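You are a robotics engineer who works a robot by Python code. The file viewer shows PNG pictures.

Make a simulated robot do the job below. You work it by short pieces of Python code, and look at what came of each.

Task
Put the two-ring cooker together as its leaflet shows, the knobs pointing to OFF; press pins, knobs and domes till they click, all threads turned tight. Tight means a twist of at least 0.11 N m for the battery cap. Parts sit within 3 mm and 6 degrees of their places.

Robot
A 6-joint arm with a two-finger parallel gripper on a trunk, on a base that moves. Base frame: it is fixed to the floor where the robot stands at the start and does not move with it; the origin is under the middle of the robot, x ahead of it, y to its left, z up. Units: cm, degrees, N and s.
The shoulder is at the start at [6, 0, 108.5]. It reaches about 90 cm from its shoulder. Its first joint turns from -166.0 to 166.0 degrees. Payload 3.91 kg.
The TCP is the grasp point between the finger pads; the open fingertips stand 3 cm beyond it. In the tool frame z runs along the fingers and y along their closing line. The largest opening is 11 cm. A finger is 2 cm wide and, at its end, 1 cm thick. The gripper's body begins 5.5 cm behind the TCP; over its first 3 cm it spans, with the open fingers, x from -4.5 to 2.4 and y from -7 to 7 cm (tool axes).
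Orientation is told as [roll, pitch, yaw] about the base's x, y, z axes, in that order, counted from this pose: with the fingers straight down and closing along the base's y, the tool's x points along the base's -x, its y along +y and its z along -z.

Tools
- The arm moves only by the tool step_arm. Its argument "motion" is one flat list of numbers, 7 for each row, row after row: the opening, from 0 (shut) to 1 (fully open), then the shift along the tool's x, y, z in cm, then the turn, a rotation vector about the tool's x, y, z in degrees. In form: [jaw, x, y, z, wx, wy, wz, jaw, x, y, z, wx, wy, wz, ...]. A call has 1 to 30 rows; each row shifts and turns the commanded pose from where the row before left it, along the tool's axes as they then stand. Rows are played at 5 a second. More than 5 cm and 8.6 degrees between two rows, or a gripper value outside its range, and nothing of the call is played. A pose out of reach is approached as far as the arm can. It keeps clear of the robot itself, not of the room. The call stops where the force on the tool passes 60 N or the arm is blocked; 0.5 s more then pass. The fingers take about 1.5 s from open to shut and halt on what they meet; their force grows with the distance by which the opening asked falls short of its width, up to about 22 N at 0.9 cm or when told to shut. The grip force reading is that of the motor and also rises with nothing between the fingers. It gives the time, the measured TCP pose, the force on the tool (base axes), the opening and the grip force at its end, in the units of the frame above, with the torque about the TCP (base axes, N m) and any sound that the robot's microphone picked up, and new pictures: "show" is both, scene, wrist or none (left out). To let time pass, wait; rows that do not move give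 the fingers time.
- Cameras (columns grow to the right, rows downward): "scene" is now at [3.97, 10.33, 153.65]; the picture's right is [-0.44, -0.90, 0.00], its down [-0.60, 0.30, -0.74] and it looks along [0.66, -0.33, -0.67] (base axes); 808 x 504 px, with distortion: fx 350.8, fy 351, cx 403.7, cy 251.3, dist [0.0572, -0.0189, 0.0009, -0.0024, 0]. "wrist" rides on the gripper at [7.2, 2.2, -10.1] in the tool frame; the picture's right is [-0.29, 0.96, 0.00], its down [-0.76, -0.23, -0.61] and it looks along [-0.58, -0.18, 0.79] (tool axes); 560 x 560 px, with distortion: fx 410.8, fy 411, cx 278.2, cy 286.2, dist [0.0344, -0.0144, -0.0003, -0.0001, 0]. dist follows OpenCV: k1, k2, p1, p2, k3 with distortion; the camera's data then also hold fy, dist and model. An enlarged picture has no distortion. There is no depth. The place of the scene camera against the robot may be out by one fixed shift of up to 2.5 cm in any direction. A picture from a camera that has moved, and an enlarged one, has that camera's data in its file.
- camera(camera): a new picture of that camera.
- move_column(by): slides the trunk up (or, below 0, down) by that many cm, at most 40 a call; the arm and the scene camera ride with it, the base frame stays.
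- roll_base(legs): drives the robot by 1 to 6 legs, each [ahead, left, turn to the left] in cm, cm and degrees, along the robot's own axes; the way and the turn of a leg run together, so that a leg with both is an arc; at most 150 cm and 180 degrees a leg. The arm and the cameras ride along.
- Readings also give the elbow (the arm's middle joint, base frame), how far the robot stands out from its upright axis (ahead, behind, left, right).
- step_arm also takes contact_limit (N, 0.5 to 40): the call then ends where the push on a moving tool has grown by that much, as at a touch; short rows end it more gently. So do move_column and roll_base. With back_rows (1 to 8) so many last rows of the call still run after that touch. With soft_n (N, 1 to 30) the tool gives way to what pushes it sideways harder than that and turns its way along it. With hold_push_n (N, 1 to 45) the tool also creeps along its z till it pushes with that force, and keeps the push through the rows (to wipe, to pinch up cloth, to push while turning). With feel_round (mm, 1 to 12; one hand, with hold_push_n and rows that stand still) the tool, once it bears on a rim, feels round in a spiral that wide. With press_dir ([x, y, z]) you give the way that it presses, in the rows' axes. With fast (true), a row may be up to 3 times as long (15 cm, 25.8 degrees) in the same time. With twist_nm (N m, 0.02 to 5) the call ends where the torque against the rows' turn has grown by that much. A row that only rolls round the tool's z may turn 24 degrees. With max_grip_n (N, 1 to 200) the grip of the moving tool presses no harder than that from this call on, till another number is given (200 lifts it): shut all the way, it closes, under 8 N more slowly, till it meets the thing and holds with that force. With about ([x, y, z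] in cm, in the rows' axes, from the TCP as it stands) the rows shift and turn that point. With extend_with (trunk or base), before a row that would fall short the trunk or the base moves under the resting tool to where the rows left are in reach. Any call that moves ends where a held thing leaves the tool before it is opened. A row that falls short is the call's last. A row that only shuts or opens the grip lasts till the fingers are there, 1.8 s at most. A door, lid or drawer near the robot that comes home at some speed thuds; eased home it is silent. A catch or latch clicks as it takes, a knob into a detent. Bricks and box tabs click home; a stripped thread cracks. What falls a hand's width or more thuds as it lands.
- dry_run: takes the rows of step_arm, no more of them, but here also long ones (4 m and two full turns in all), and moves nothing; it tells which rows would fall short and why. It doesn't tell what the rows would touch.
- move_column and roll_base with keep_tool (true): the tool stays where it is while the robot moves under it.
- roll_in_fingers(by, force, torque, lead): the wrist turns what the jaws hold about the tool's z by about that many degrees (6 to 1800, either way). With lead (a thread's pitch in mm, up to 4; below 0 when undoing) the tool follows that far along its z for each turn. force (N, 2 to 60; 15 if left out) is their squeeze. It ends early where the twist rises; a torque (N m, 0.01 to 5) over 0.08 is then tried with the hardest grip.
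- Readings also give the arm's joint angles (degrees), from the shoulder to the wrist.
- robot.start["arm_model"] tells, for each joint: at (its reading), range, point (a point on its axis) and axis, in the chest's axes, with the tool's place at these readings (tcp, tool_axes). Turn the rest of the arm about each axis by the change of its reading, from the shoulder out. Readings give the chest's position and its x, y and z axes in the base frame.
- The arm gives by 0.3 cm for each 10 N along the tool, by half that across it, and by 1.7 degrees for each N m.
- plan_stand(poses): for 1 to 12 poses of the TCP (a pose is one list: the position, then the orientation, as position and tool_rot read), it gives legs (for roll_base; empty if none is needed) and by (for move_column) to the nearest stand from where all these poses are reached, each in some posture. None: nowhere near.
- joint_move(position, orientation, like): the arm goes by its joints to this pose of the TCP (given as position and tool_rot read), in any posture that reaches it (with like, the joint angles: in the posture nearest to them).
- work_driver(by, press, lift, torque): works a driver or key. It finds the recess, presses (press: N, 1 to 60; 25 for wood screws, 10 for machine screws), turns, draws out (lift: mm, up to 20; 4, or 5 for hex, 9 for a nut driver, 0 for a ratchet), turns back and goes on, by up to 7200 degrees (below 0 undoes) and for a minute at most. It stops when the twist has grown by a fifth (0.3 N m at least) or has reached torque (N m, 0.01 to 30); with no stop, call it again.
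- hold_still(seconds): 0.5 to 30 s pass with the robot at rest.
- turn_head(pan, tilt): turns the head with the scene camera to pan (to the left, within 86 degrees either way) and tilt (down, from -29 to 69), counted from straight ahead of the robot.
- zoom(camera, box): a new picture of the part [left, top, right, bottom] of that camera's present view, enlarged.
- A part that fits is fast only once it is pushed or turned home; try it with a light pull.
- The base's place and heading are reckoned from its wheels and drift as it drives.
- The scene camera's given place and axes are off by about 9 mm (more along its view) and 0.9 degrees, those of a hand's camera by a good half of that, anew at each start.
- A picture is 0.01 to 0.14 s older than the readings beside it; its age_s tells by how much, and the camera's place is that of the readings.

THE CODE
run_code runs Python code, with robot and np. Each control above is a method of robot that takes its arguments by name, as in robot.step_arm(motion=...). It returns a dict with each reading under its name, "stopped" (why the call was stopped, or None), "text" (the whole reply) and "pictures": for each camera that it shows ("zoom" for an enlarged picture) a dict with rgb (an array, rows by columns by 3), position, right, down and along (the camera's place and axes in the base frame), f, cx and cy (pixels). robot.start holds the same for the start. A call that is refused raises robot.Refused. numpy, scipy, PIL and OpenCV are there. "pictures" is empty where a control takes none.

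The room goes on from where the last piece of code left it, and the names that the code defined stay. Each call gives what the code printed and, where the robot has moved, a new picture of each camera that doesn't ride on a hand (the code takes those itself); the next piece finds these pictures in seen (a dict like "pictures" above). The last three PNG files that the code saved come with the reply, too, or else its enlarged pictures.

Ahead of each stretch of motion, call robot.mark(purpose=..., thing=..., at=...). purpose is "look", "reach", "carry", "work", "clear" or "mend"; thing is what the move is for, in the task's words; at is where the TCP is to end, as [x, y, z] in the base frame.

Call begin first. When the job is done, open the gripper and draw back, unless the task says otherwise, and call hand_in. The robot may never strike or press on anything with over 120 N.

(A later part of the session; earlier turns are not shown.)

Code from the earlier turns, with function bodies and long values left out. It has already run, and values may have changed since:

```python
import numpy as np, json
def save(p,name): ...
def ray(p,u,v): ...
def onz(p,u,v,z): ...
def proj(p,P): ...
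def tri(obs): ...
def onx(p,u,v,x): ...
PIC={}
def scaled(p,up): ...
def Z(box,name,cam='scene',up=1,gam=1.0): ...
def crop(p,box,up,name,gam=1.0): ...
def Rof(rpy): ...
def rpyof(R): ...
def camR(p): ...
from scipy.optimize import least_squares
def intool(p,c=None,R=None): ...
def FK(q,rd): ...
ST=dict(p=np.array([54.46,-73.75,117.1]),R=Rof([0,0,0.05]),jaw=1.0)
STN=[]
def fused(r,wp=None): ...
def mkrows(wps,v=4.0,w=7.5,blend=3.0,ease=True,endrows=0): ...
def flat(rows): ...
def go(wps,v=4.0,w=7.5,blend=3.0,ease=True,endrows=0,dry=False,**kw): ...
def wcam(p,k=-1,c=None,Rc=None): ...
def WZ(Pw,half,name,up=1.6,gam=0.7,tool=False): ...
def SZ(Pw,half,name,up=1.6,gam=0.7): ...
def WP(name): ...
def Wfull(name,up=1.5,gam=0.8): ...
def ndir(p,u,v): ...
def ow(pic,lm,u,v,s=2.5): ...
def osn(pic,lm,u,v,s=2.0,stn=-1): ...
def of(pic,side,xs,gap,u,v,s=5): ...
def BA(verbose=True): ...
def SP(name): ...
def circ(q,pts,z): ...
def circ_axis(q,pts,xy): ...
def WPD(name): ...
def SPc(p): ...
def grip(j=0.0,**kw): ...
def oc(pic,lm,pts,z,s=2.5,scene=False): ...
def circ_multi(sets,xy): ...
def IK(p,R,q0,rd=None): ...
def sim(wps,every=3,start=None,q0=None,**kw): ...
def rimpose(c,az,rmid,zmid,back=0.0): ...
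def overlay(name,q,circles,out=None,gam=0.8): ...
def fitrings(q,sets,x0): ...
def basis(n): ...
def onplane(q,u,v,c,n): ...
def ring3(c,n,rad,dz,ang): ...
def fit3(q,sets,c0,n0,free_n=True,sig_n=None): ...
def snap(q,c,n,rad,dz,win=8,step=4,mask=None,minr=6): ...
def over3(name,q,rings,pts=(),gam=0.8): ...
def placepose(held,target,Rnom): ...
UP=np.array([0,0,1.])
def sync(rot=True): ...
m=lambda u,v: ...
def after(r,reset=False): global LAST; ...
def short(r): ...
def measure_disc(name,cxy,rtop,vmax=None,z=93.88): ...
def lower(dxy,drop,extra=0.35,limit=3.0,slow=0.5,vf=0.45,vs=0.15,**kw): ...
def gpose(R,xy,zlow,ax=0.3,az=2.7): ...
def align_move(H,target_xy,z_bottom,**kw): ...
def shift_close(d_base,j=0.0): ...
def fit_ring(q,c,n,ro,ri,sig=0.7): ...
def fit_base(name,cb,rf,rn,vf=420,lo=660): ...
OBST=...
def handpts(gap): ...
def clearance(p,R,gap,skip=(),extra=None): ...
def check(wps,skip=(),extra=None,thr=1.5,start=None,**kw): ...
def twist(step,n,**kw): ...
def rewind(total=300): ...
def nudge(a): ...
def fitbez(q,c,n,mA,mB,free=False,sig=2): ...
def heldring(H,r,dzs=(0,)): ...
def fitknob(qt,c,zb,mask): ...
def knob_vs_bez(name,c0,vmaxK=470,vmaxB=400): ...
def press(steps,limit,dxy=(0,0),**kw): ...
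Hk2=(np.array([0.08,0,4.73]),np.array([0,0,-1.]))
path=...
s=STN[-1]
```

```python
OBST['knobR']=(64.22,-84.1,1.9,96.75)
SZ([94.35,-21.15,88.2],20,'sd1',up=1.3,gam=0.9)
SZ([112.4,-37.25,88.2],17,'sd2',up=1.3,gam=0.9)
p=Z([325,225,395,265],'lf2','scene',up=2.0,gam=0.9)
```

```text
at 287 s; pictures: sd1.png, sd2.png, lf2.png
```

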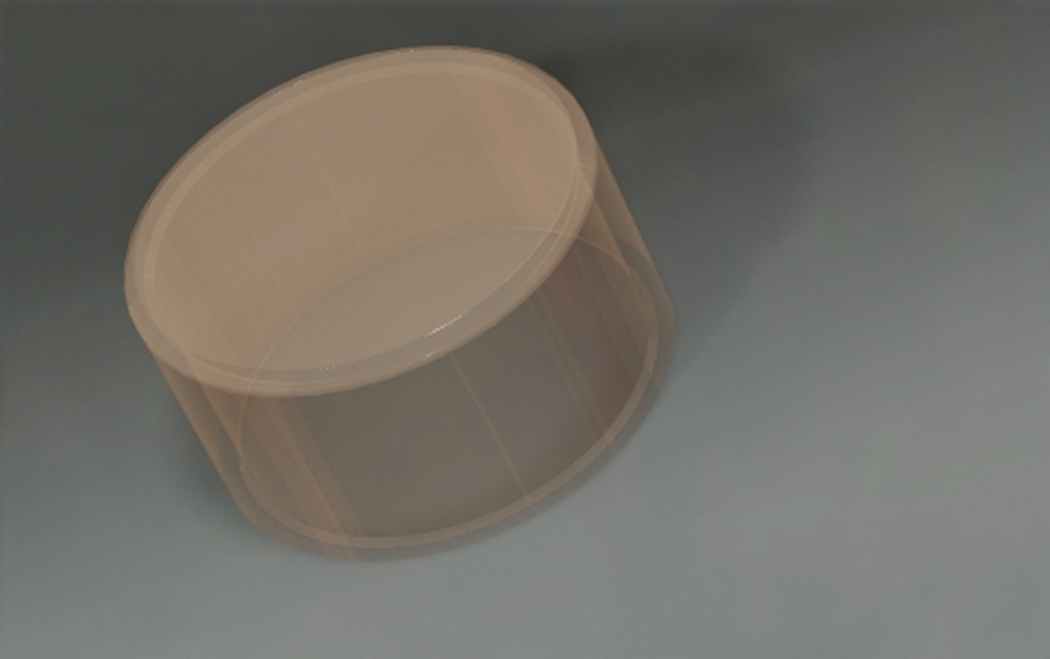

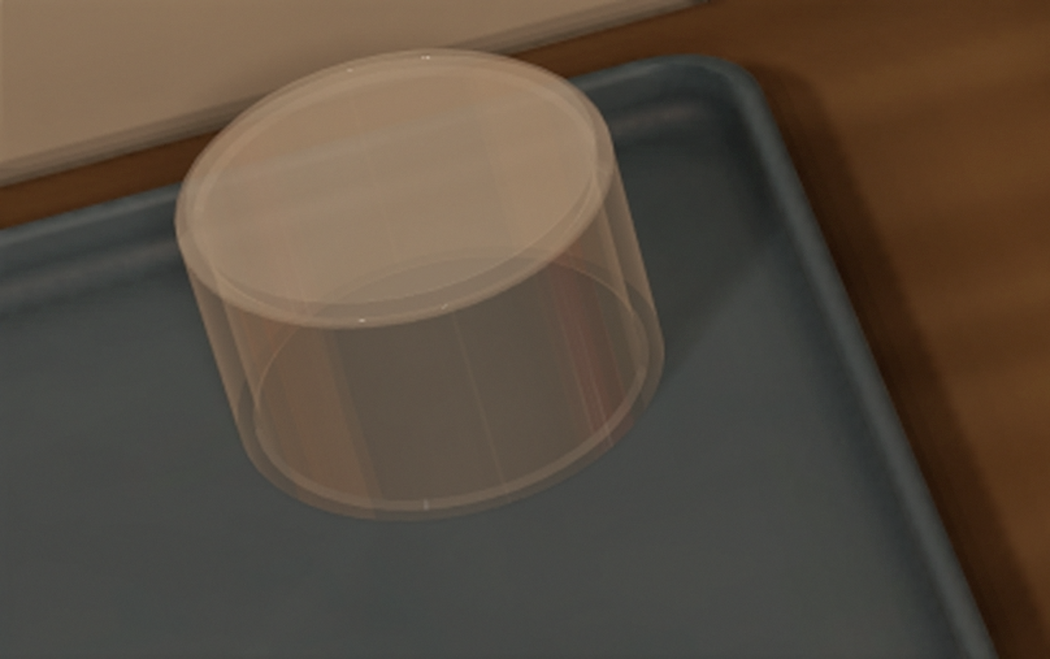

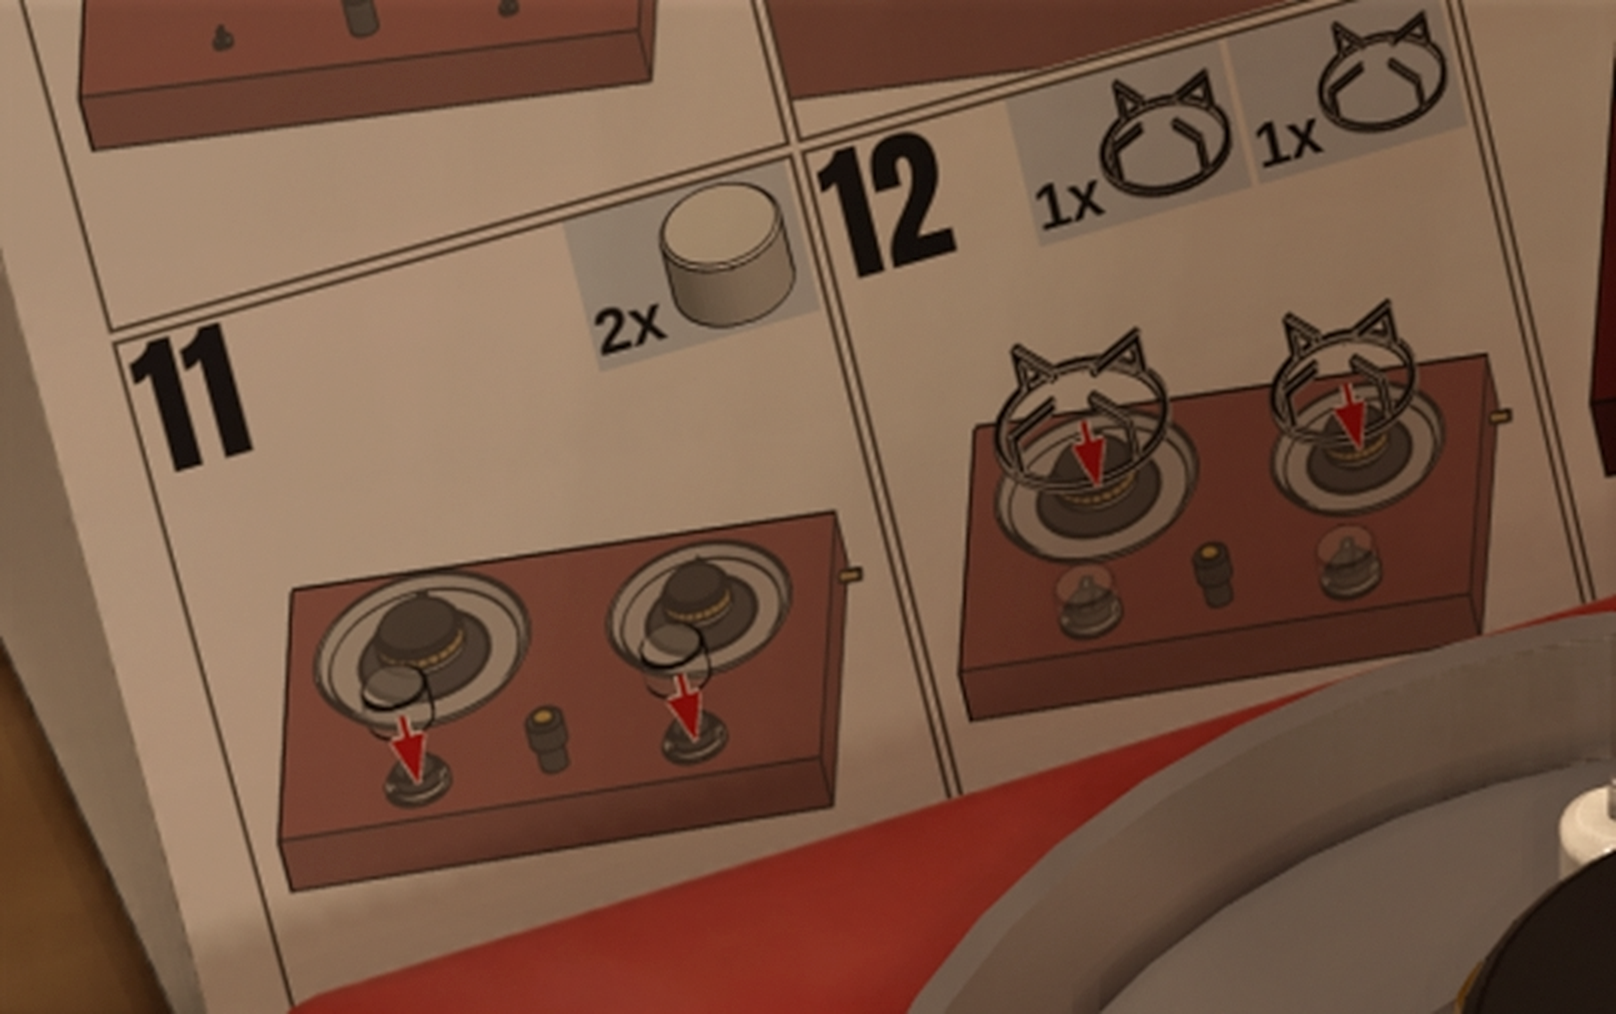

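```python
DM={}
for nm,bot,topc in (('sd1',[(250,520),(310,553),(380,562),(480,543),(570,492),(645,420),(676,335)],[(125,280),(170,170),(290,82),(430,45),(550,75),(597,170),(560,265),(430,358),(280,397),(170,365)]),
                    ('sd2',[(255,470),(320,510),(400,521),(500,507),(590,462),(650,400),(664,355)],[(175,220),(220,135),(330,68),(440,48),(560,78),(614,160),(570,250),(450,315),(330,328),(220,295)])):
    q=SP(nm); c,r,e=circ(q,bot,86.4); print(nm,c,r,e,circ_axis(q,topc,c[:2])); print(circ(q,topc,90.0)); DM[nm]=c
```

```text
sd1 [ 94.19 -21.09  86.4 ] 2.9741254305945164 0.03985489267838682 (array([90.06,  2.99]), np.float64(0.05260877394499808))
(array([ 94.26, -21.09,  90.  ]), np.float64(2.9960806768237727), np.float64(0.045936916405043604))
sd2 [112.47 -37.21  86.4 ] 2.995940157722279 0.02188100471537746 (array([90.03,  3.03]), np.float64(0.08319096498419487))
(array([112.51, -37.26,  90.  ]), np.float64(3.029064309115087), np.float64(0.06640135067412656))
at 287 s; pictures: none, as the robot has not moved
```

```python
p0=ST['p'].copy(); pD=np.array([94.35,-21.15,91.2]); RD=Rof([0,0,-1.1])
ST['jaw']=0.22
path=[(p0+[0,0,3.0],None,0.22),([70,-74,103.8],None,0.3),([78,-50,102.5],None,0.5),([92.5,-24,96.5],None,0.66),(pD+[0,0,3],RD,0.66),(pD,RD,0.66)]
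check(path,skip=('knobR',),thr=2.5,v=4.5,w=7.8,blend=2.5); sim(path,v=4.5,w=7.8,blend=2.5,every=4); ST['jaw']=0
```

```text
('finger', 'domeN') 0.58 at 51 / 54 [ 94.35 -21.15  92.83]
('finger', 'spR') 1.26 at 0 / 54 [ 64.32 -84.19  99.52]
('finger', 'burL') 1.78 at 25 / 54 [ 77.18 -52.47 102.63]
('finger', 'table') 1.8 at 53 / 54 [ 94.35 -21.15  91.2 ]
('finger', 'bezR') 1.82 at 0 / 54 [ 64.32 -84.19  99.52]
0 [ 64.36 -84.12 100.93] [ 53.  40.  75.   0.  65. -52.] wrist [ 64.36 -84.12 121.43] err 0.00
4 [ 71.48 -69.56 103.56] [ 35.  31.  84.  -0.  65. -33.] wrist [ 71.48 -69.56 124.06] err 0.00
8 [ 77.08 -52.75 102.65] [ 12.  30.  88.  -0.  62. -10.] wrist [ 77.08 -52.75 123.15] err 0.00
12 [ 85.09 -37.29  99.57] [-7. 43. 73. -0. 64.  9.] wrist [ 85.09 -37.29 120.07] err 0.00
16 [ 93.5  -22.46  95.25] [-20.  64.  41.  -0.  75.  21.] wrist [ 93.5  -22.46 115.75] err 0.00
18 [ 94.35 -21.15  91.2 ] [-21.  69.  37.  -0.  74.  22.] wrist [ 94.35 -21.15 111.7 ] err 0.00
rows 19 max step 9.865123314657865
at 287 s; pictures: none, as the robot has not moved
```

```python
pD=np.array([94.45,-21.2,90.65])
path=[(p0+[0,0,3.0],None,0.22),([70,-74,103.8],None,0.3),([78,-50,102.7],None,0.5),([92.5,-24,96.7],None,0.68),(pD+[0,0,3.6],RD,0.68),(pD+[0,0,0.6],RD,0.68),(pD,RD,0.64)]
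robot.mark(purpose='clear',thing='knob',at=list(map(float,p0+[0,0,3])))
grip(0.22)
robot.mark(purpose='reach',thing='clear dome',at=[94.25,-21.1,90.7])
r=go(path,v=4.5,w=7.8,blend=2.5)
SZ([64.22,-84.1,94.8],18,'s99',up=1.2,gam=0.6)
WZ([94.25,-21.1,88.2],160,'w99',up=1.8,gam=0.8)
```

```text
time=288.1 | wrist_force=[-0.1, 0.3, 0.2] | wrist_torque=[-0.04, -0.01, -0.03] | finger_gap=2.38 | grip_force=0.0 | joint angles=[53.3, 41.6, 0.0, 76.4, 0.2, 62.1, -52.5] | chest z 108.51 | ['mean force: [0.38, 0.16, -0.3]']
time=293.2 | wrist_force=[0.5, 0.3, 0.8] | wrist_torque=[-0.02, 0.0, 0.0] | finger_gap=7.0 | grip_force=0.1 | joint angles=[-20.7, 69.1, 0.0, 38.2, -0.1, 72.5, 21.9] | chest z 108.38 | []
stn 99 cmd [ 94.45 -21.2   90.65] [ 0.   0.  -1.1] meas [ 94.32 -21.15  90.82] [-0.17 -0.23 -1.14]
at 293 s; pictures: scene, s99.png, w99.png
```

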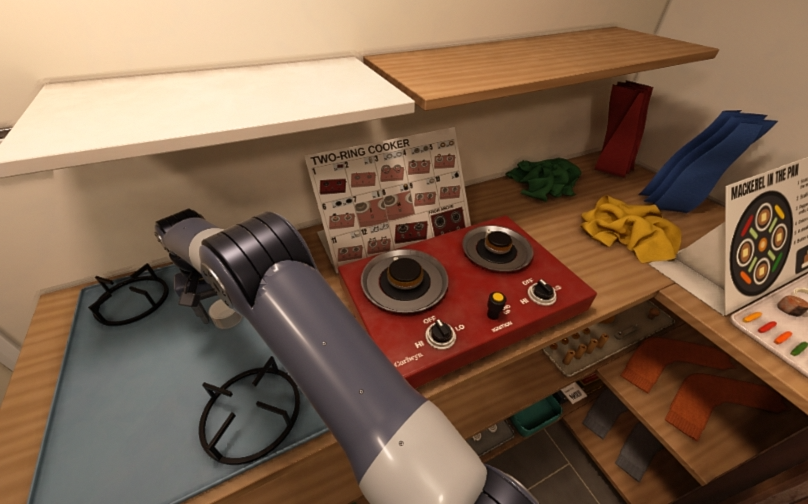

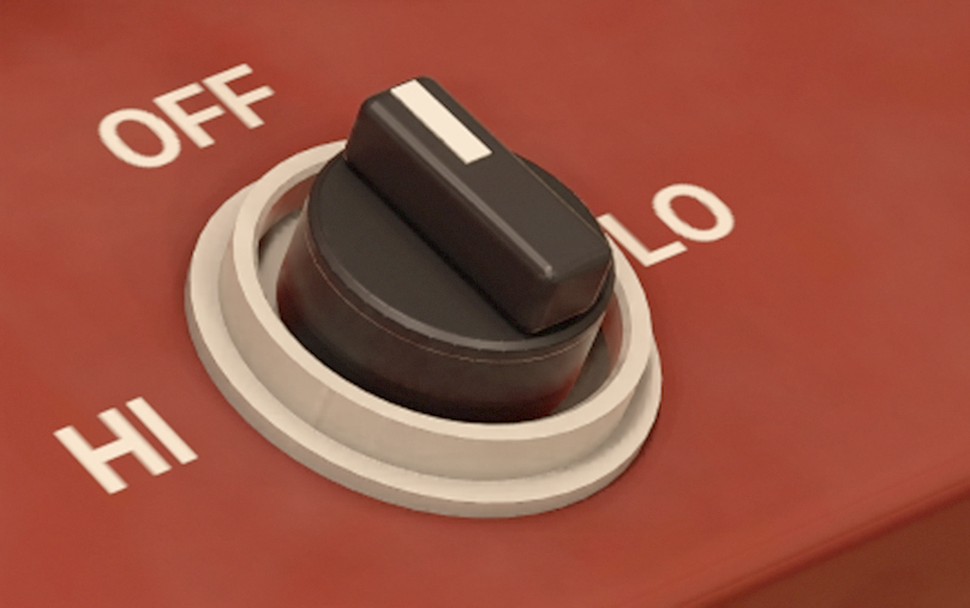

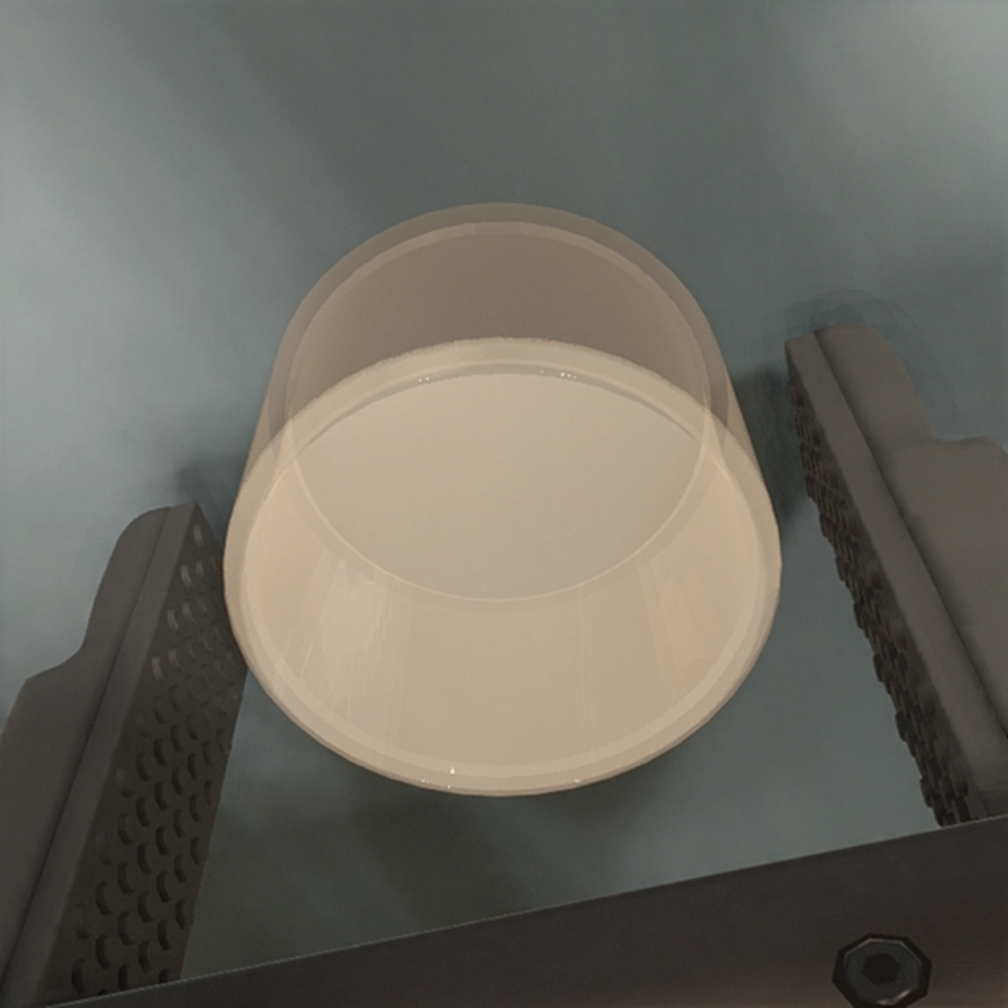

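```python
q=SP('s99'); M=np.array([onz(q,u,v,96.7) for u,v in [(466,165),(492,152),(416,80),(390,91)]]); dv=M[2]+M[3]-M[0]-M[1]; print('right knob az',np.degrees(np.arctan2(dv[1],dv[0])),M.mean(0))
q=WP('w99'); s=STN[-1]
def fitcirc(q,c,rad,mask,wins=(10,6,4),n=UP,minr=3):
    c=np.array(c,float); z=c[2]
    for win in wins:
        a=snap(q,c,n,rad,0,win=win,mask=mask,step=3,minr=minr)
        f=lambda x:[np.linalg.norm(onz(q,u,v,z)[:2]-x[:2])-x[2] for u,v in a]
        s_=least_squares(f,[*c[:2],rad],loss='soft_l1',f_scale=0.02); c=np.r_[s_.x[:2],z]; rad=s_.x[2]
    print('circle',c,round(rad,3),len(a),np.sqrt(np.mean(s_.fun**2)).round(4)); return c,rad,a
c0,r0,_=circ(q,[(500,203),(400,225),(320,280),(277,350),(600,225),(680,283),(722,360)],86.4); print(c0,r0)
cb_,rb,a=fitcirc(q,c0,r0,lambda u,v:v<350,wins=(5,4))
print('inner',circ(q,[(290,400),(335,540),(420,590),(500,600),(600,582),(680,510),(702,420)],86.5))
topo=[(224,575),(245,660),(330,750),(420,786),(510,796),(620,775),(720,710),(775,610),(780,560)]
print(circ_axis(q,topo,cb_[:2])); print(circ_axis(q,[(500,337),(400,355),(310,403),(600,352),(690,397)],cb_[:2]))
for zt in (89.9,90.0,90.1): print(circ(q,topo+[(500,337),(400,355),(310,403),(600,352),(690,397)],zt))
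print(s['R'].T@(cb_-s['p']))
```

```text
right knob az -1.1292951122064192 [ 65.11 -84.34  96.7 ]
[ 94.28 -21.18  86.4 ] 2.9710209683208553
circle [ 94.25 -21.16  86.4 ] 2.961 45 0.0025
inner (array([ 94.31, -21.19,  86.5 ]), np.float64(2.6733905216102634), np.float64(0.06491876409327668))
(array([90.12,  2.95]), np.float64(0.01838226632101092))
(array([89.93,  2.93]), np.float64(0.009344847951974433))
(array([ 94.37, -21.21,  89.9 ]), np.float64(3.0236751188330033), np.float64(0.026977612969174558))
(array([ 94.3 , -21.18,  90.  ]), np.float64(2.99716404486027), np.float64(0.026741077801922586))
(array([ 94.23, -21.16,  90.1 ]), np.float64(2.970652970884041), np.float64(0.026504542638102535))
[ 0.09 -0.    4.42]
at 293 s; pictures: none, as the robot has not moved
```

```python
r=grip(0); after(r)
WZ([0,0,2.6],160,'w100',up=1.8,gam=0.8,tool=True)
s=STN[-1]; qt=intool(PIC['w100']); zb=4.42
cD,rD,a=fitcirc(qt,[0.09,0,zb],2.96,lambda u,v:v<350,wins=(6,4),n=np.array([0,0,-1.]))
Hd=(cD,np.array([0,0,-1.]))
over3('w100',qt,[(cD,Hd[1],rD,0),(cD,Hd[1],2.95,3.7)],a)
p0=ST['p'].copy(); Rp=Rof([0,0,-1.1]); pp=np.array([64.66+cD[0]+0.05,-58.6,99.45])
path=[(p0+[-0.5,-0.5,4],None,0),([84,-34,100],None,0),(pp+[3,4,3.6],Rp,0),(pp+[0,0,3.2],Rp,0),(pp,Rp,0)]
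check(path,skip=('domeN','spL'),gap=5.8,extra=heldring(Hd,2.95),thr=2.5,v=4.5,blend=1.2); sim(path,v=4.5,blend=1.2,every=1)
```

```text
time=294.2 | wrist_force=[1.4, -0.8, 0.4] | wrist_torque=[0.02, -0.02, -0.02] | finger_gap=5.84 | grip_force=22.2 | joint angles=[-20.8, 69.3, 0.0, 37.8, -0.3, 72.9, 22.1] | chest z 108.38 | ['mean force: [-0.14, -0.01, 0.33]']
stn 100 cmd [ 94.45 -21.2   90.65] [ 0.   0.  -1.1] meas [ 94.28 -20.98  90.81] [-0.3  -0.03 -1.08]
circle [0.05 0.01 4.42] 2.968 46 0.0024
('held', 'bezL') 0.33 at 38 / 39 [ 64.76 -58.6   99.45]
('held', 'table') 0.56 at 0 / 39 [ 94.36 -21.29  91.38]
('finger', 'knobL') 0.94 at 38 / 39 [ 64.76 -58.6   99.45]
('held', 'knobL') 0.96 at 36 / 39 [ 64.76 -58.6  101.07]
('held', 'cooker') 1.43 at 38 / 39 [ 64.76 -58.6   99.45]
('finger', 'bezL') 1.75 at 38 / 39 [ 64.76 -58.6   99.45]
('finger', 'table') 1.98 at 0 / 39 [ 94.36 -21.29  91.38]
0 [ 94.18 -21.47  92.83] [-20.  67.  39.   0.  74.  22.] wrist [ 94.18 -21.47 113.33] err 0.00
1 [ 92.67 -23.28  95.34] [-19.  61.  45.   0.  73.  20.] wrist [ 92.67 -23.28 115.84] err 0.00
2 [ 90.03 -26.54  96.76] [-17.  54.  56.   0.  69.  18.] wrist [ 90.03 -26.54 117.26] err 0.00
3 [ 87.39 -29.8   98.18] [-15.  48.  65.   0.  67.  16.] wrist [ 87.39 -29.8  118.68] err 0.00
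4 [ 84.75 -33.07  99.59] [-12.  43.  73.   0.  65.  13.] wrist [ 84.75 -33.07 120.09] err 0.00
5 [ 82.05 -36.47 100.37] [-9. 38. 80.  0. 62. 10.] wrist [ 82.05 -36.47 120.87] err 0.00
6 [ 79.33 -39.93 100.88] [-5. 33. 86.  0. 61.  6.] wrist [ 79.33 -39.93 121.38] err 0.00
7 [ 76.6  -43.38 101.39] [-0. 29. 92.  0. 59.  2.] wrist [ 76.6  -43.38 121.89] err 0.00
8 [ 73.88 -46.84 101.9 ] [ 5. 25. 97.  0. 58. -3.] wrist [ 73.88 -46.84 122.4 ] err 0.00
9 [ 71.15 -50.29 102.41] [ 10.  21. 101.   0.  58.  -9.] wrist [ 71.15 -50.29 122.91] err 0.00
10 [ 68.43 -53.75 102.92] [ 16.  18. 104.   0.  58. -15.] wrist [ 68.43 -53.75 123.42] err 0.00
11 [ 65.76 -57.26 102.78] [ 23.  17. 106.   0.  57. -22.] wrist [ 65.76 -57.26 123.28] err 0.00
12 [ 64.76 -58.6  101.  ] [ 26.  18. 108.   0.  54. -25.] wrist [ 64.76 -58.6  121.5 ] err 0.00
13 [ 64.76 -58.6   99.45] [ 26.  20. 109.   0.  51. -25.] wrist [ 64.76 -58.6  119.95] err 0.00
rows 14 max step 10.717447140972837
at 294 s; pictures: scene, w100.png
```

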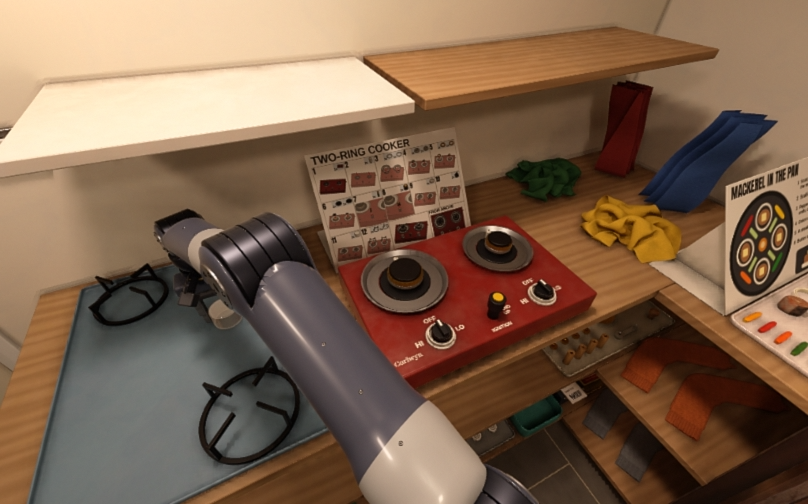

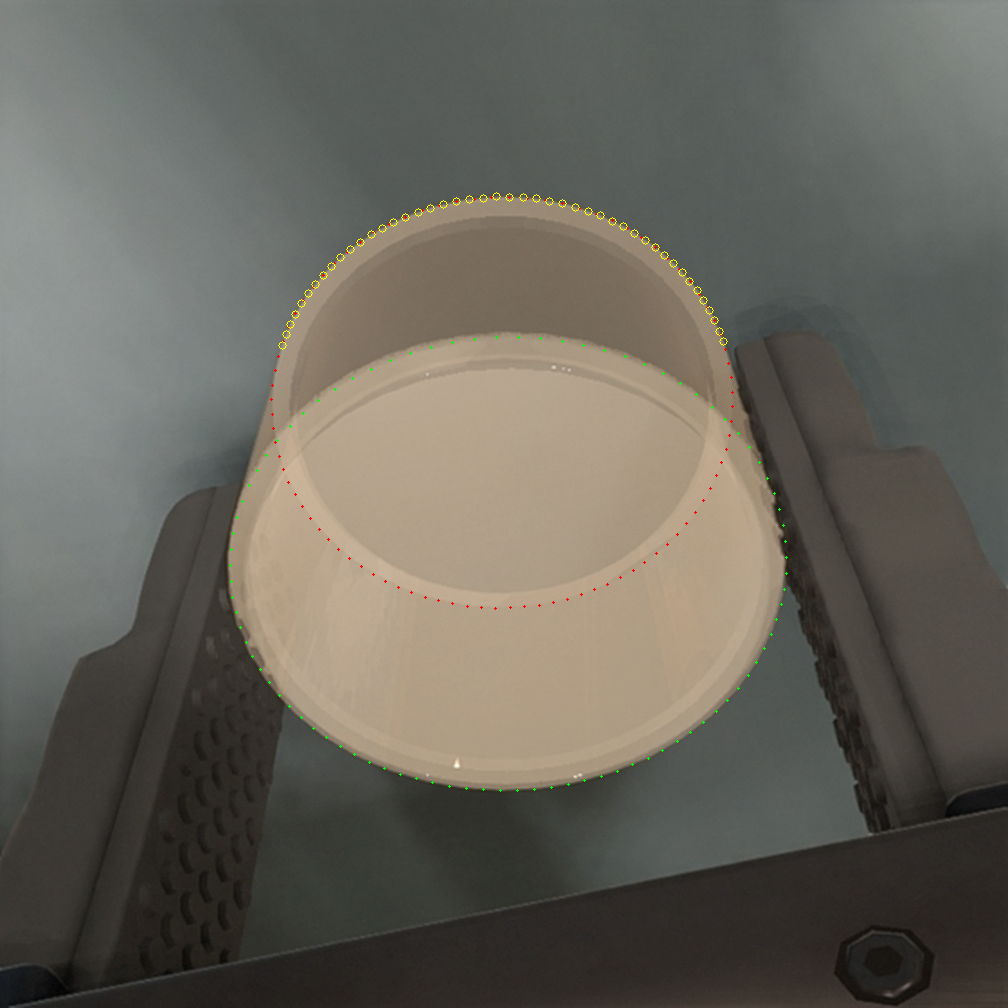

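```python
def go2(legs,endrows=0,**kw):
    rows=[]
    for i,(wps,mk) in enumerate(legs):
        rw,poses=mkrows(wps,endrows=(endrows if i==len(legs)-1 else 0),**mk); rows+=rw
        ST['p'],ST['R']=poses[-1]; ST['jaw']=rw[-1][0]
    assert len(rows)<=30,len(rows)
    r=robot.step_arm(motion=flat(rows),**kw); short(r); after(r,reset=bool(r['stopped'])); return r
robot.mark(purpose='carry',thing='clear dome',at=[64.7,-58.6,98.3])
r=go2([([(p0+[-0.5,-0.5,4],None,0),([84,-34,100],None,0),(pp+[3,4,3.4],Rp,0),(pp+[0,0,3.0],Rp,0)],dict(v=4.5,blend=2.0)),([(pp,Rp,0)],dict(v=1.3))],endrows=1); del OBST['domeN']
WZ([0,0,3.6],150,'w101',up=1.9,gam=0.9,tool=True)
```

```text
time=298.8 | wrist_force=[-0.1, -1.0, -0.4] | wrist_torque=[-0.02, -0.02, 0.0] | finger_gap=5.84 | grip_force=22.2 | joint angles=[25.7, 20.1, 0.0, 109.4, -0.2, 50.3, -24.4] | chest z 108.5 | []
stn 101 cmd [ 64.76 -58.6   99.45] [ 0.   0.  -1.1] meas [ 64.59 -58.48  99.46] [-0.18 -0.06 -1.09]
at 299 s; pictures: scene, w101.png
```

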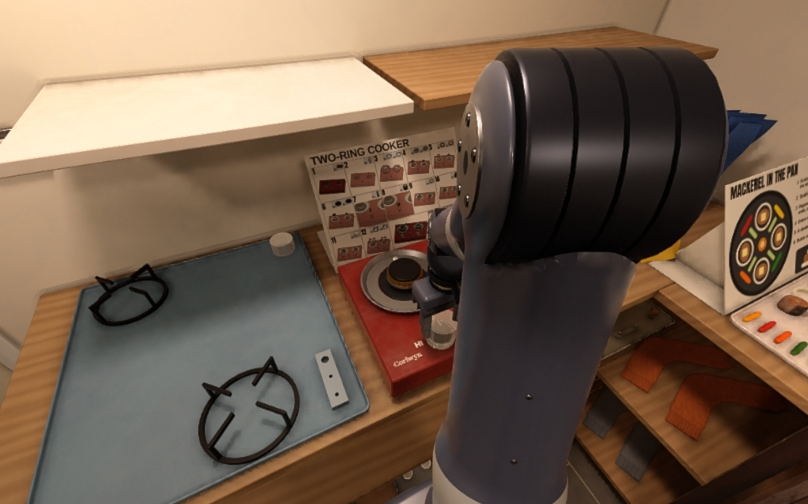

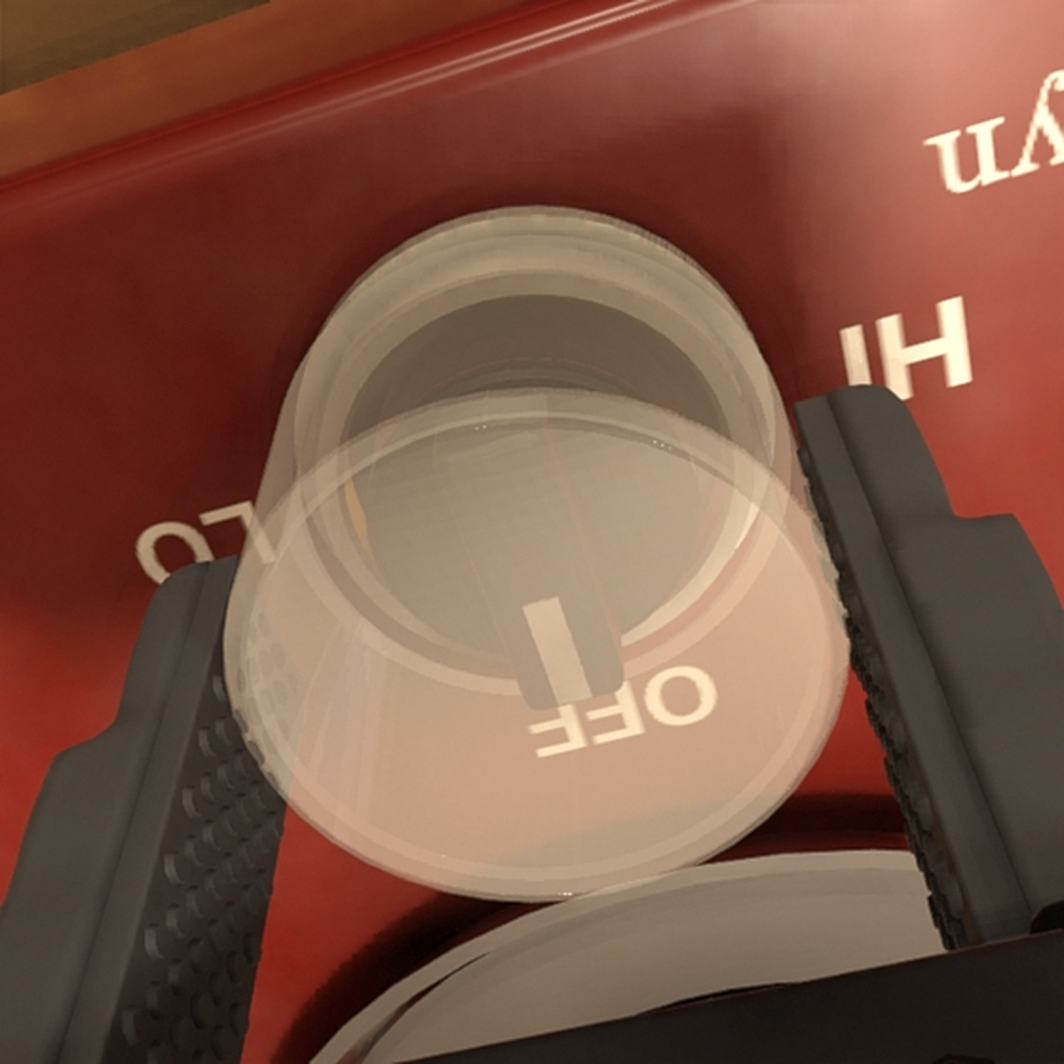

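```python
qw=WP('w101'); qt=intool(PIC['w101']); s=STN[-1]
c1,r1,a1=fitcirc(qw,[64.66,-58.6,93.57],2.93,lambda u,v:v<300,wins=(8,5,4))
# fixed radius fits
def fitfix(q,pts,z,rad,c0):
    f=lambda x:[np.linalg.norm(onz(q,u,v,z)[:2]-x[:2])-rad for u,v in pts]
    s_=least_squares(f,c0[:2],loss='soft_l1',f_scale=0.02); return s_.x,np.sqrt(np.mean(s_.fun**2)).round(4)
print(fitfix(qw,a1,93.57,2.90,c1))
c2,r2,a2=fitcirc(qw,[64.66,-58.6,94.67],2.32,lambda u,v:v<420,wins=(10,6,4))
c3,r3,a3=fitcirc(qt,[0.05,0,0.72],2.95,lambda u,v:v>800 and u<560 or 650<v<800 and u>600,wins=(6,4),n=np.array([0,0,-1.]))
dw=s['p']+s['R']@Hd[0]; print('dome',dw, s['p']+s['R']@c3)
# reference: same fits in the knob pictures
q2=WP('w89'); print('w89'); fitcirc(q2,[64.68,-58.62,94.67],2.32,lambda u,v:v<440,wins=(10,6,4)); fitcirc(q2,[64.68,-58.62,93.57],2.93,lambda u,v:v<330,wins=(10,6,4)); fitcirc(q2,[64.68,-58.62,93.57],2.93,lambda u,v:v<480,wins=(10,6,4))
over3('w101',qw,[(c1,UP,r1,0),(c2,UP,r2,0),(dw,UP,2.96,0),(dw,UP,2.95,3.7)],a1+a2,gam=0.9)
```

```text
circle [ 64.71 -58.48  93.57] 2.925 34 0.0034
(array([ 64.68, -58.47]), np.float64(0.0047))
circle [ 64.71 -58.49  94.67] 2.337 45 0.002
circle [0.05 0.01 0.72] 2.946 34 0.0088
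dome [ 64.55 -58.48  95.04] [ 64.54 -58.48  98.74]
w89
circle [ 64.71 -58.63  94.67] 2.337 39 0.0019
circle [ 64.66 -58.59  93.57] 2.868 34 0.0129
circle [ 64.73 -58.63  93.57] 2.944 54 0.0102
at 299 s; pictures: w101.png
```

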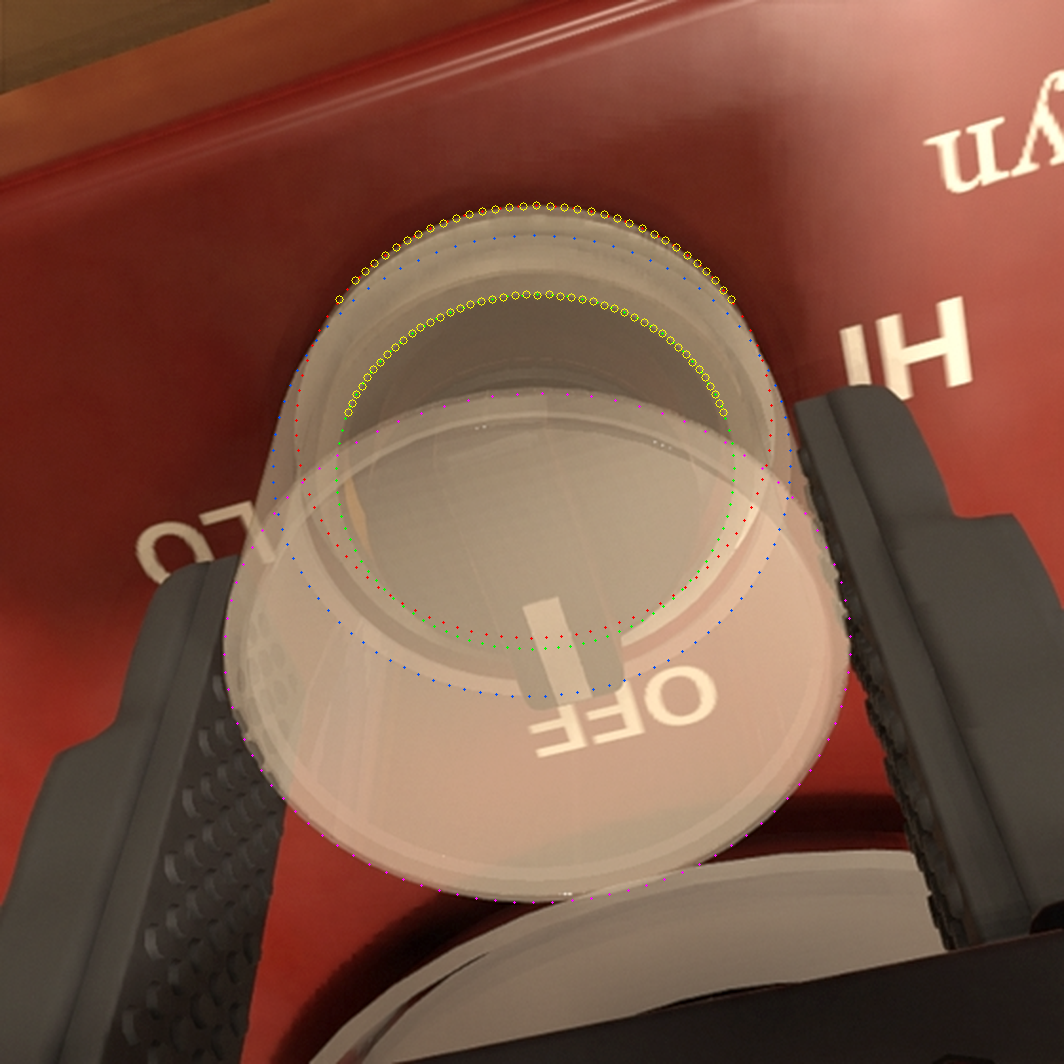

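```python
robot.mark(purpose='work',thing='clear dome',at=[64.73,-58.5,98.3])
r=press([0.08,0.15,0.15,0.2,0.25,0.25,0.2,0.2,0.15,0.15,0.15],14,dxy=(0.14,-0.005))
s=STN[-1]; print('dome bottom',s['p']+s['R']@Hd[0])
WZ([0,0,3.6],150,'w102',up=1.9,gam=0.9,tool=True)
```

```text
time=301.4 | wrist_force=[-0.3, -0.6, 1.0] | wrist_torque=[-0.01, -0.04, 0.03] | finger_gap=5.83 | grip_force=21.4 | joint angles=[25.5, 21.8, 0.0, 109.9, -0.3, 48.0, -24.2] | chest z 108.49 | ['heard: snap', "stopped in row 11: the force on the tool changed by as much as was asked; the commanded pose now lies on the row's line, as far along as the tool got"]
stn 102 cmd [ 64.64 -58.46  98.21] [ 0.   0.  -1.1] meas [ 64.64 -58.46  98.21] [-0.3  -0.13 -1.04]
dome bottom [ 64.6  -58.47  93.79]
at 301 s; pictures: scene, w102.png
```

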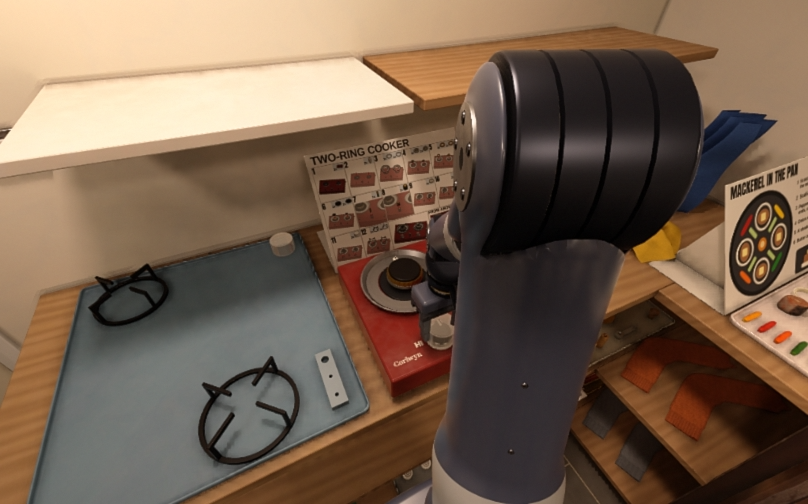

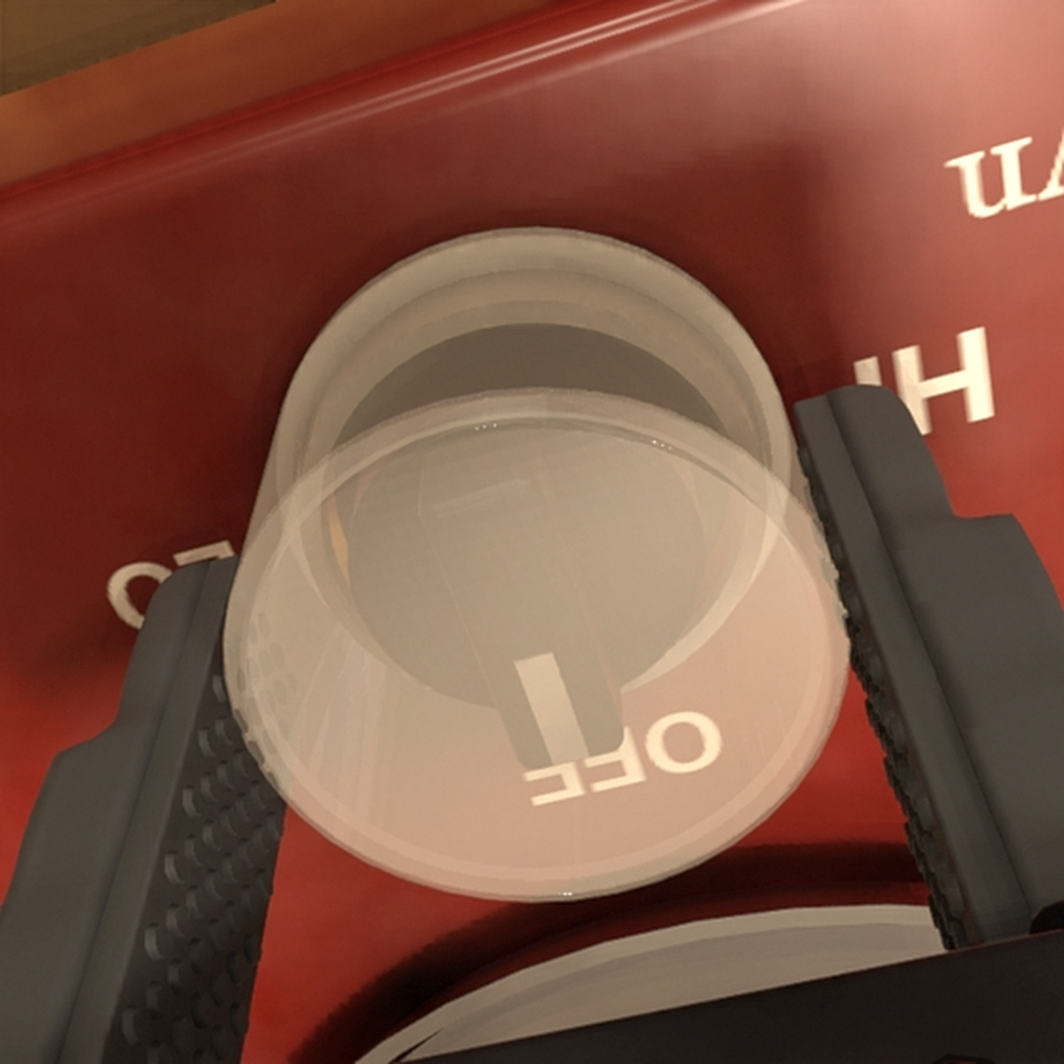

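```python
r=go([(ST['p']+[0,0,0.13],None,0)],v=0.6,endrows=2)
WZ([0,0,3.6],150,'w103',up=1.9,gam=0.9,tool=True)
for nm in ('w102','w103'):
    qt=intool(PIC[nm]); fitcirc(qt,[0.05,0,3.62],2.33,lambda u,v:v<420,wins=(8,5,4),n=np.array([0,0,-1.]))
```

```text
time=302.1 | wrist_force=[-1.5, -0.7, -0.8] | wrist_torque=[-0.04, 0.05, -0.02] | finger_gap=5.83 | grip_force=22.0 | joint angles=[25.5, 21.8, 0.0, 109.8, -0.3, 48.2, -24.1] | chest z 108.5 | ['mean force: [-0.53, -0.97, -0.61]']
stn 103 cmd [ 64.64 -58.46  98.34] [ 0.   0.  -1.1] meas [ 64.65 -58.56  98.23] [-0.26  0.03 -1.09]
circle [0.05 0.01 3.62] 2.346 38 0.0021
circle [0.05 0.01 3.62] 2.347 38 0.002
at 302 s; pictures: scene, w103.png
```

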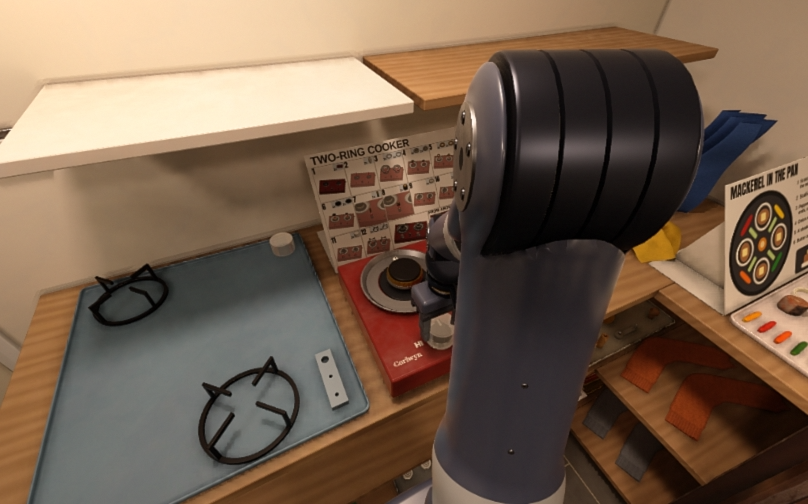

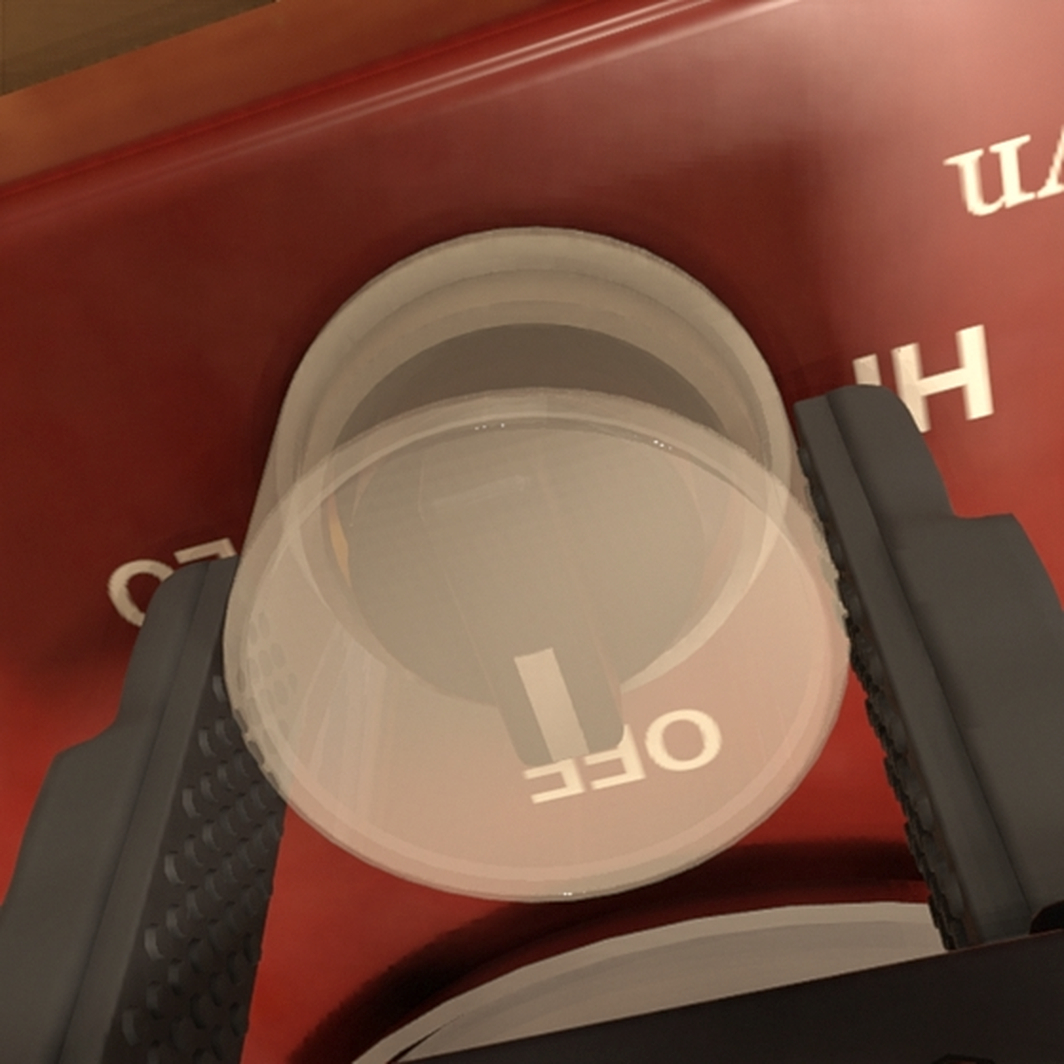

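```python
OBST['domeL']=(64.66,-58.6,2.97,97.6)
p0=ST['p'].copy(); cDF=np.array([112.5,-37.25,86.4])
RF=Rof([0,-26,5]); pgF=gpose(RF,cDF[:2],87.45,ax=0.25,az=2.0); print(pgF,np.linalg.norm(pgF-20.5*RF[:,2]-[34.15,-44,108.5]))
pgF=pgF+[0.15,-0.05,-0.08]
ST['jaw']=0.66
path=[(p0+[0,0,4.0],None,0.66),([78,-48,102],Rof([0,-8,0]),0.67),([97,-39,97.5],Rof([0,-22,4]),0.68),(pgF+[-3.2,-0.3,4.2],RF,0.68),(pgF+[-0.4,0,0.9],RF,0.68),(pgF,RF,0.65)]
check(path,skip=('domeL','knobL','bezL','spL'),thr=2.5,v=4.5,w=7.8,blend=2.5); sim(path,v=4.5,w=7.8,blend=2.5,every=3); ST['jaw']=0
```

```text
[111.85 -37.31  90.58] 69.00346739803703
('finger', 'bluerimR') 0.28 at 41 / 42 [112.   -37.36  90.5 ]
('finger', 'domeF') 0.45 at 41 / 42 [112.   -37.36  90.5 ]
('finger', 'table') 0.97 at 41 / 42 [112.   -37.36  90.5 ]
('body', 'leaflet') 1.92 at 39 / 42 [111.18 -37.4   91.9 ]
('finger', 'cooker') 2.05 at 24 / 42 [ 91.41 -41.65  98.82]
('finger', 'burL') 2.32 at 12 / 42 [ 75.95 -49.61 102.05]
('finger', 'trayL') 2.49 at 19 / 42 [ 84.86 -44.75 100.37]
0 [ 64.64 -58.46 100.56] [ 25.  19. 109.   0.  52. -24.] wrist [ 64.64 -58.46 121.06] err 0.00
3 [ 73.38 -51.61 102.12] [ 12.  23. 100.   1.  52. -12.] wrist [ 71.51 -51.61 122.53] err 0.00
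6 [ 84.6  -44.87 100.44] [ 1. 35. 85.  1. 47. -3.] wrist [ 80.04 -45.02 120.42] err 0.00
9 [ 96.41 -39.39  97.64] [-4. 50. 66. -0. 43.  0.] wrist [ 88.9  -39.91 116.71] err 0.00
12 [108.97 -37.64  94.19] [-5. 73. 29.  0. 53. -0.] wrist [100.02 -38.42 112.62] err 0.00
14 [112.   -37.36  90.5 ] [-5. 85. 10.  0. 59. -0.] wrist [103.05 -38.14 108.93] err 0.00
rows 15 max step 14.692920588624848
at 302 s; pictures: none, as the robot has not moved
```

```python
RF=Rof([0,-30,-10]); pgF=gpose(RF,cDF[:2],87.75,ax=0.2,az=2.05); print(pgF,np.linalg.norm(pgF-20.5*RF[:,2]-[34.15,-44,108.5]))
pgF=pgF+[0.15,-0.05,-0.08]
ST['jaw']=0.66
path=[(p0+[0,0,4.0],None,0.66),([78,-47,102.3],Rof([0,-9,-3]),0.67),([97,-37,97.8],Rof([0,-25,-8]),0.68),(pgF+[-3.4,0.55,4.2],RF,0.68),(pgF+[-0.4,0.07,0.9],RF,0.68),(pgF,RF,0.65)]
check(path,skip=('domeL','knobL','bezL','spL'),thr=3.5,v=4.5,w=7.8,blend=2.5); sim(path,v=4.5,w=7.8,blend=2.5,every=3); ST['jaw']=0
```

```text
[111.66 -37.1   90.85] 67.97314548678914
('finger', 'domeF') 0.52 at 41 / 42 [111.81 -37.15  90.77]
('finger', 'bluerimR') 0.58 at 41 / 42 [111.81 -37.15  90.77]
('finger', 'table') 1.27 at 41 / 42 [111.81 -37.15  90.77]
('finger', 'cooker') 2.49 at 0 / 42 [ 64.64 -58.46  99.09]
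('finger', 'bluerimB') 2.53 at 41 / 42 [111.81 -37.15  90.77]
('finger', 'burL') 3.07 at 12 / 42 [ 75.73 -48.95 102.31]
('finger', 'trayL') 3.13 at 19 / 42 [ 84.5  -43.58 100.76]
('body', 'leaflet') 3.28 at 40 / 42 [111.6  -37.11  91.25]
0 [ 64.64 -58.46 100.58] [ 25.  19. 109.   0.  53. -24.] wrist [ 64.64 -58.46 121.08] err 0.00
3 [ 73.22 -51.1  102.31] [ 11.  22. 100.   1.  52.  -9.] wrist [ 71.16 -51.01 122.71] err 0.00
6 [ 84.24 -43.71 100.82] [-1. 34. 87. -2. 45.  7.] wrist [ 79.22 -43.25 120.69] err 0.00
9 [ 95.96 -37.63  98.04] [ -8.  49.  68. -10.  40.  22.] wrist [ 87.66 -36.49 116.76] err 0.00
12 [108.66 -36.7   94.42] [ -8.  71.  34. -12.  47.  24.] wrist [ 98.57 -34.92 112.18] err 0.00
14 [111.81 -37.15  90.77] [ -7.  81.  18. -11.  52.  22.] wrist [101.72 -35.37 108.52] err 0.00
rows 15 max step 13.329237835296873
at 302 s; pictures: none, as the robot has not moved
```

```python
robot.mark(purpose='clear',thing='clear dome',at=list(map(float,p0+[0,0,4])))
grip(0.66)
robot.mark(purpose='reach',thing='clear dome',at=[111.66,-37.1,90.85])
r=go(path,v=4.5,w=7.8,blend=2.5)
SZ([64.66,-58.6,95.3],22,'s104',up=1.2,gam=0.8)
WZ([112.5,-37.25,88.2],160,'w104',up=1.8,gam=0.8)
```

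```text
time=302.7 | wrist_force=[0.3, 0.5, -0.9] | wrist_torque=[-0.03, 0.0, 0.01] | finger_gap=7.33 | grip_force=0.2 | joint angles=[25.8, 21.8, 0.0, 109.8, 0.4, 48.3, -24.8] | chest z 108.5 | ['mean force: [0.01, 0.09, -0.47]']
time=307.1 | wrist_force=[-0.4, 0.5, 0.1] | wrist_torque=[-0.01, 0.0, -0.02] | finger_gap=7.15 | grip_force=0.0 | joint angles=[-7.2, 80.7, 0.0, 18.9, -11.0, 51.8, 21.7] | chest z 108.45 | []
stn 104 cmd [111.81 -37.15  90.77] [ -0. -30. -10.] meas [111.87 -37.05  90.84] [ -0.22 -30.09  -9.73]
at 307 s; pictures: scene, s104.png, w104.png
```

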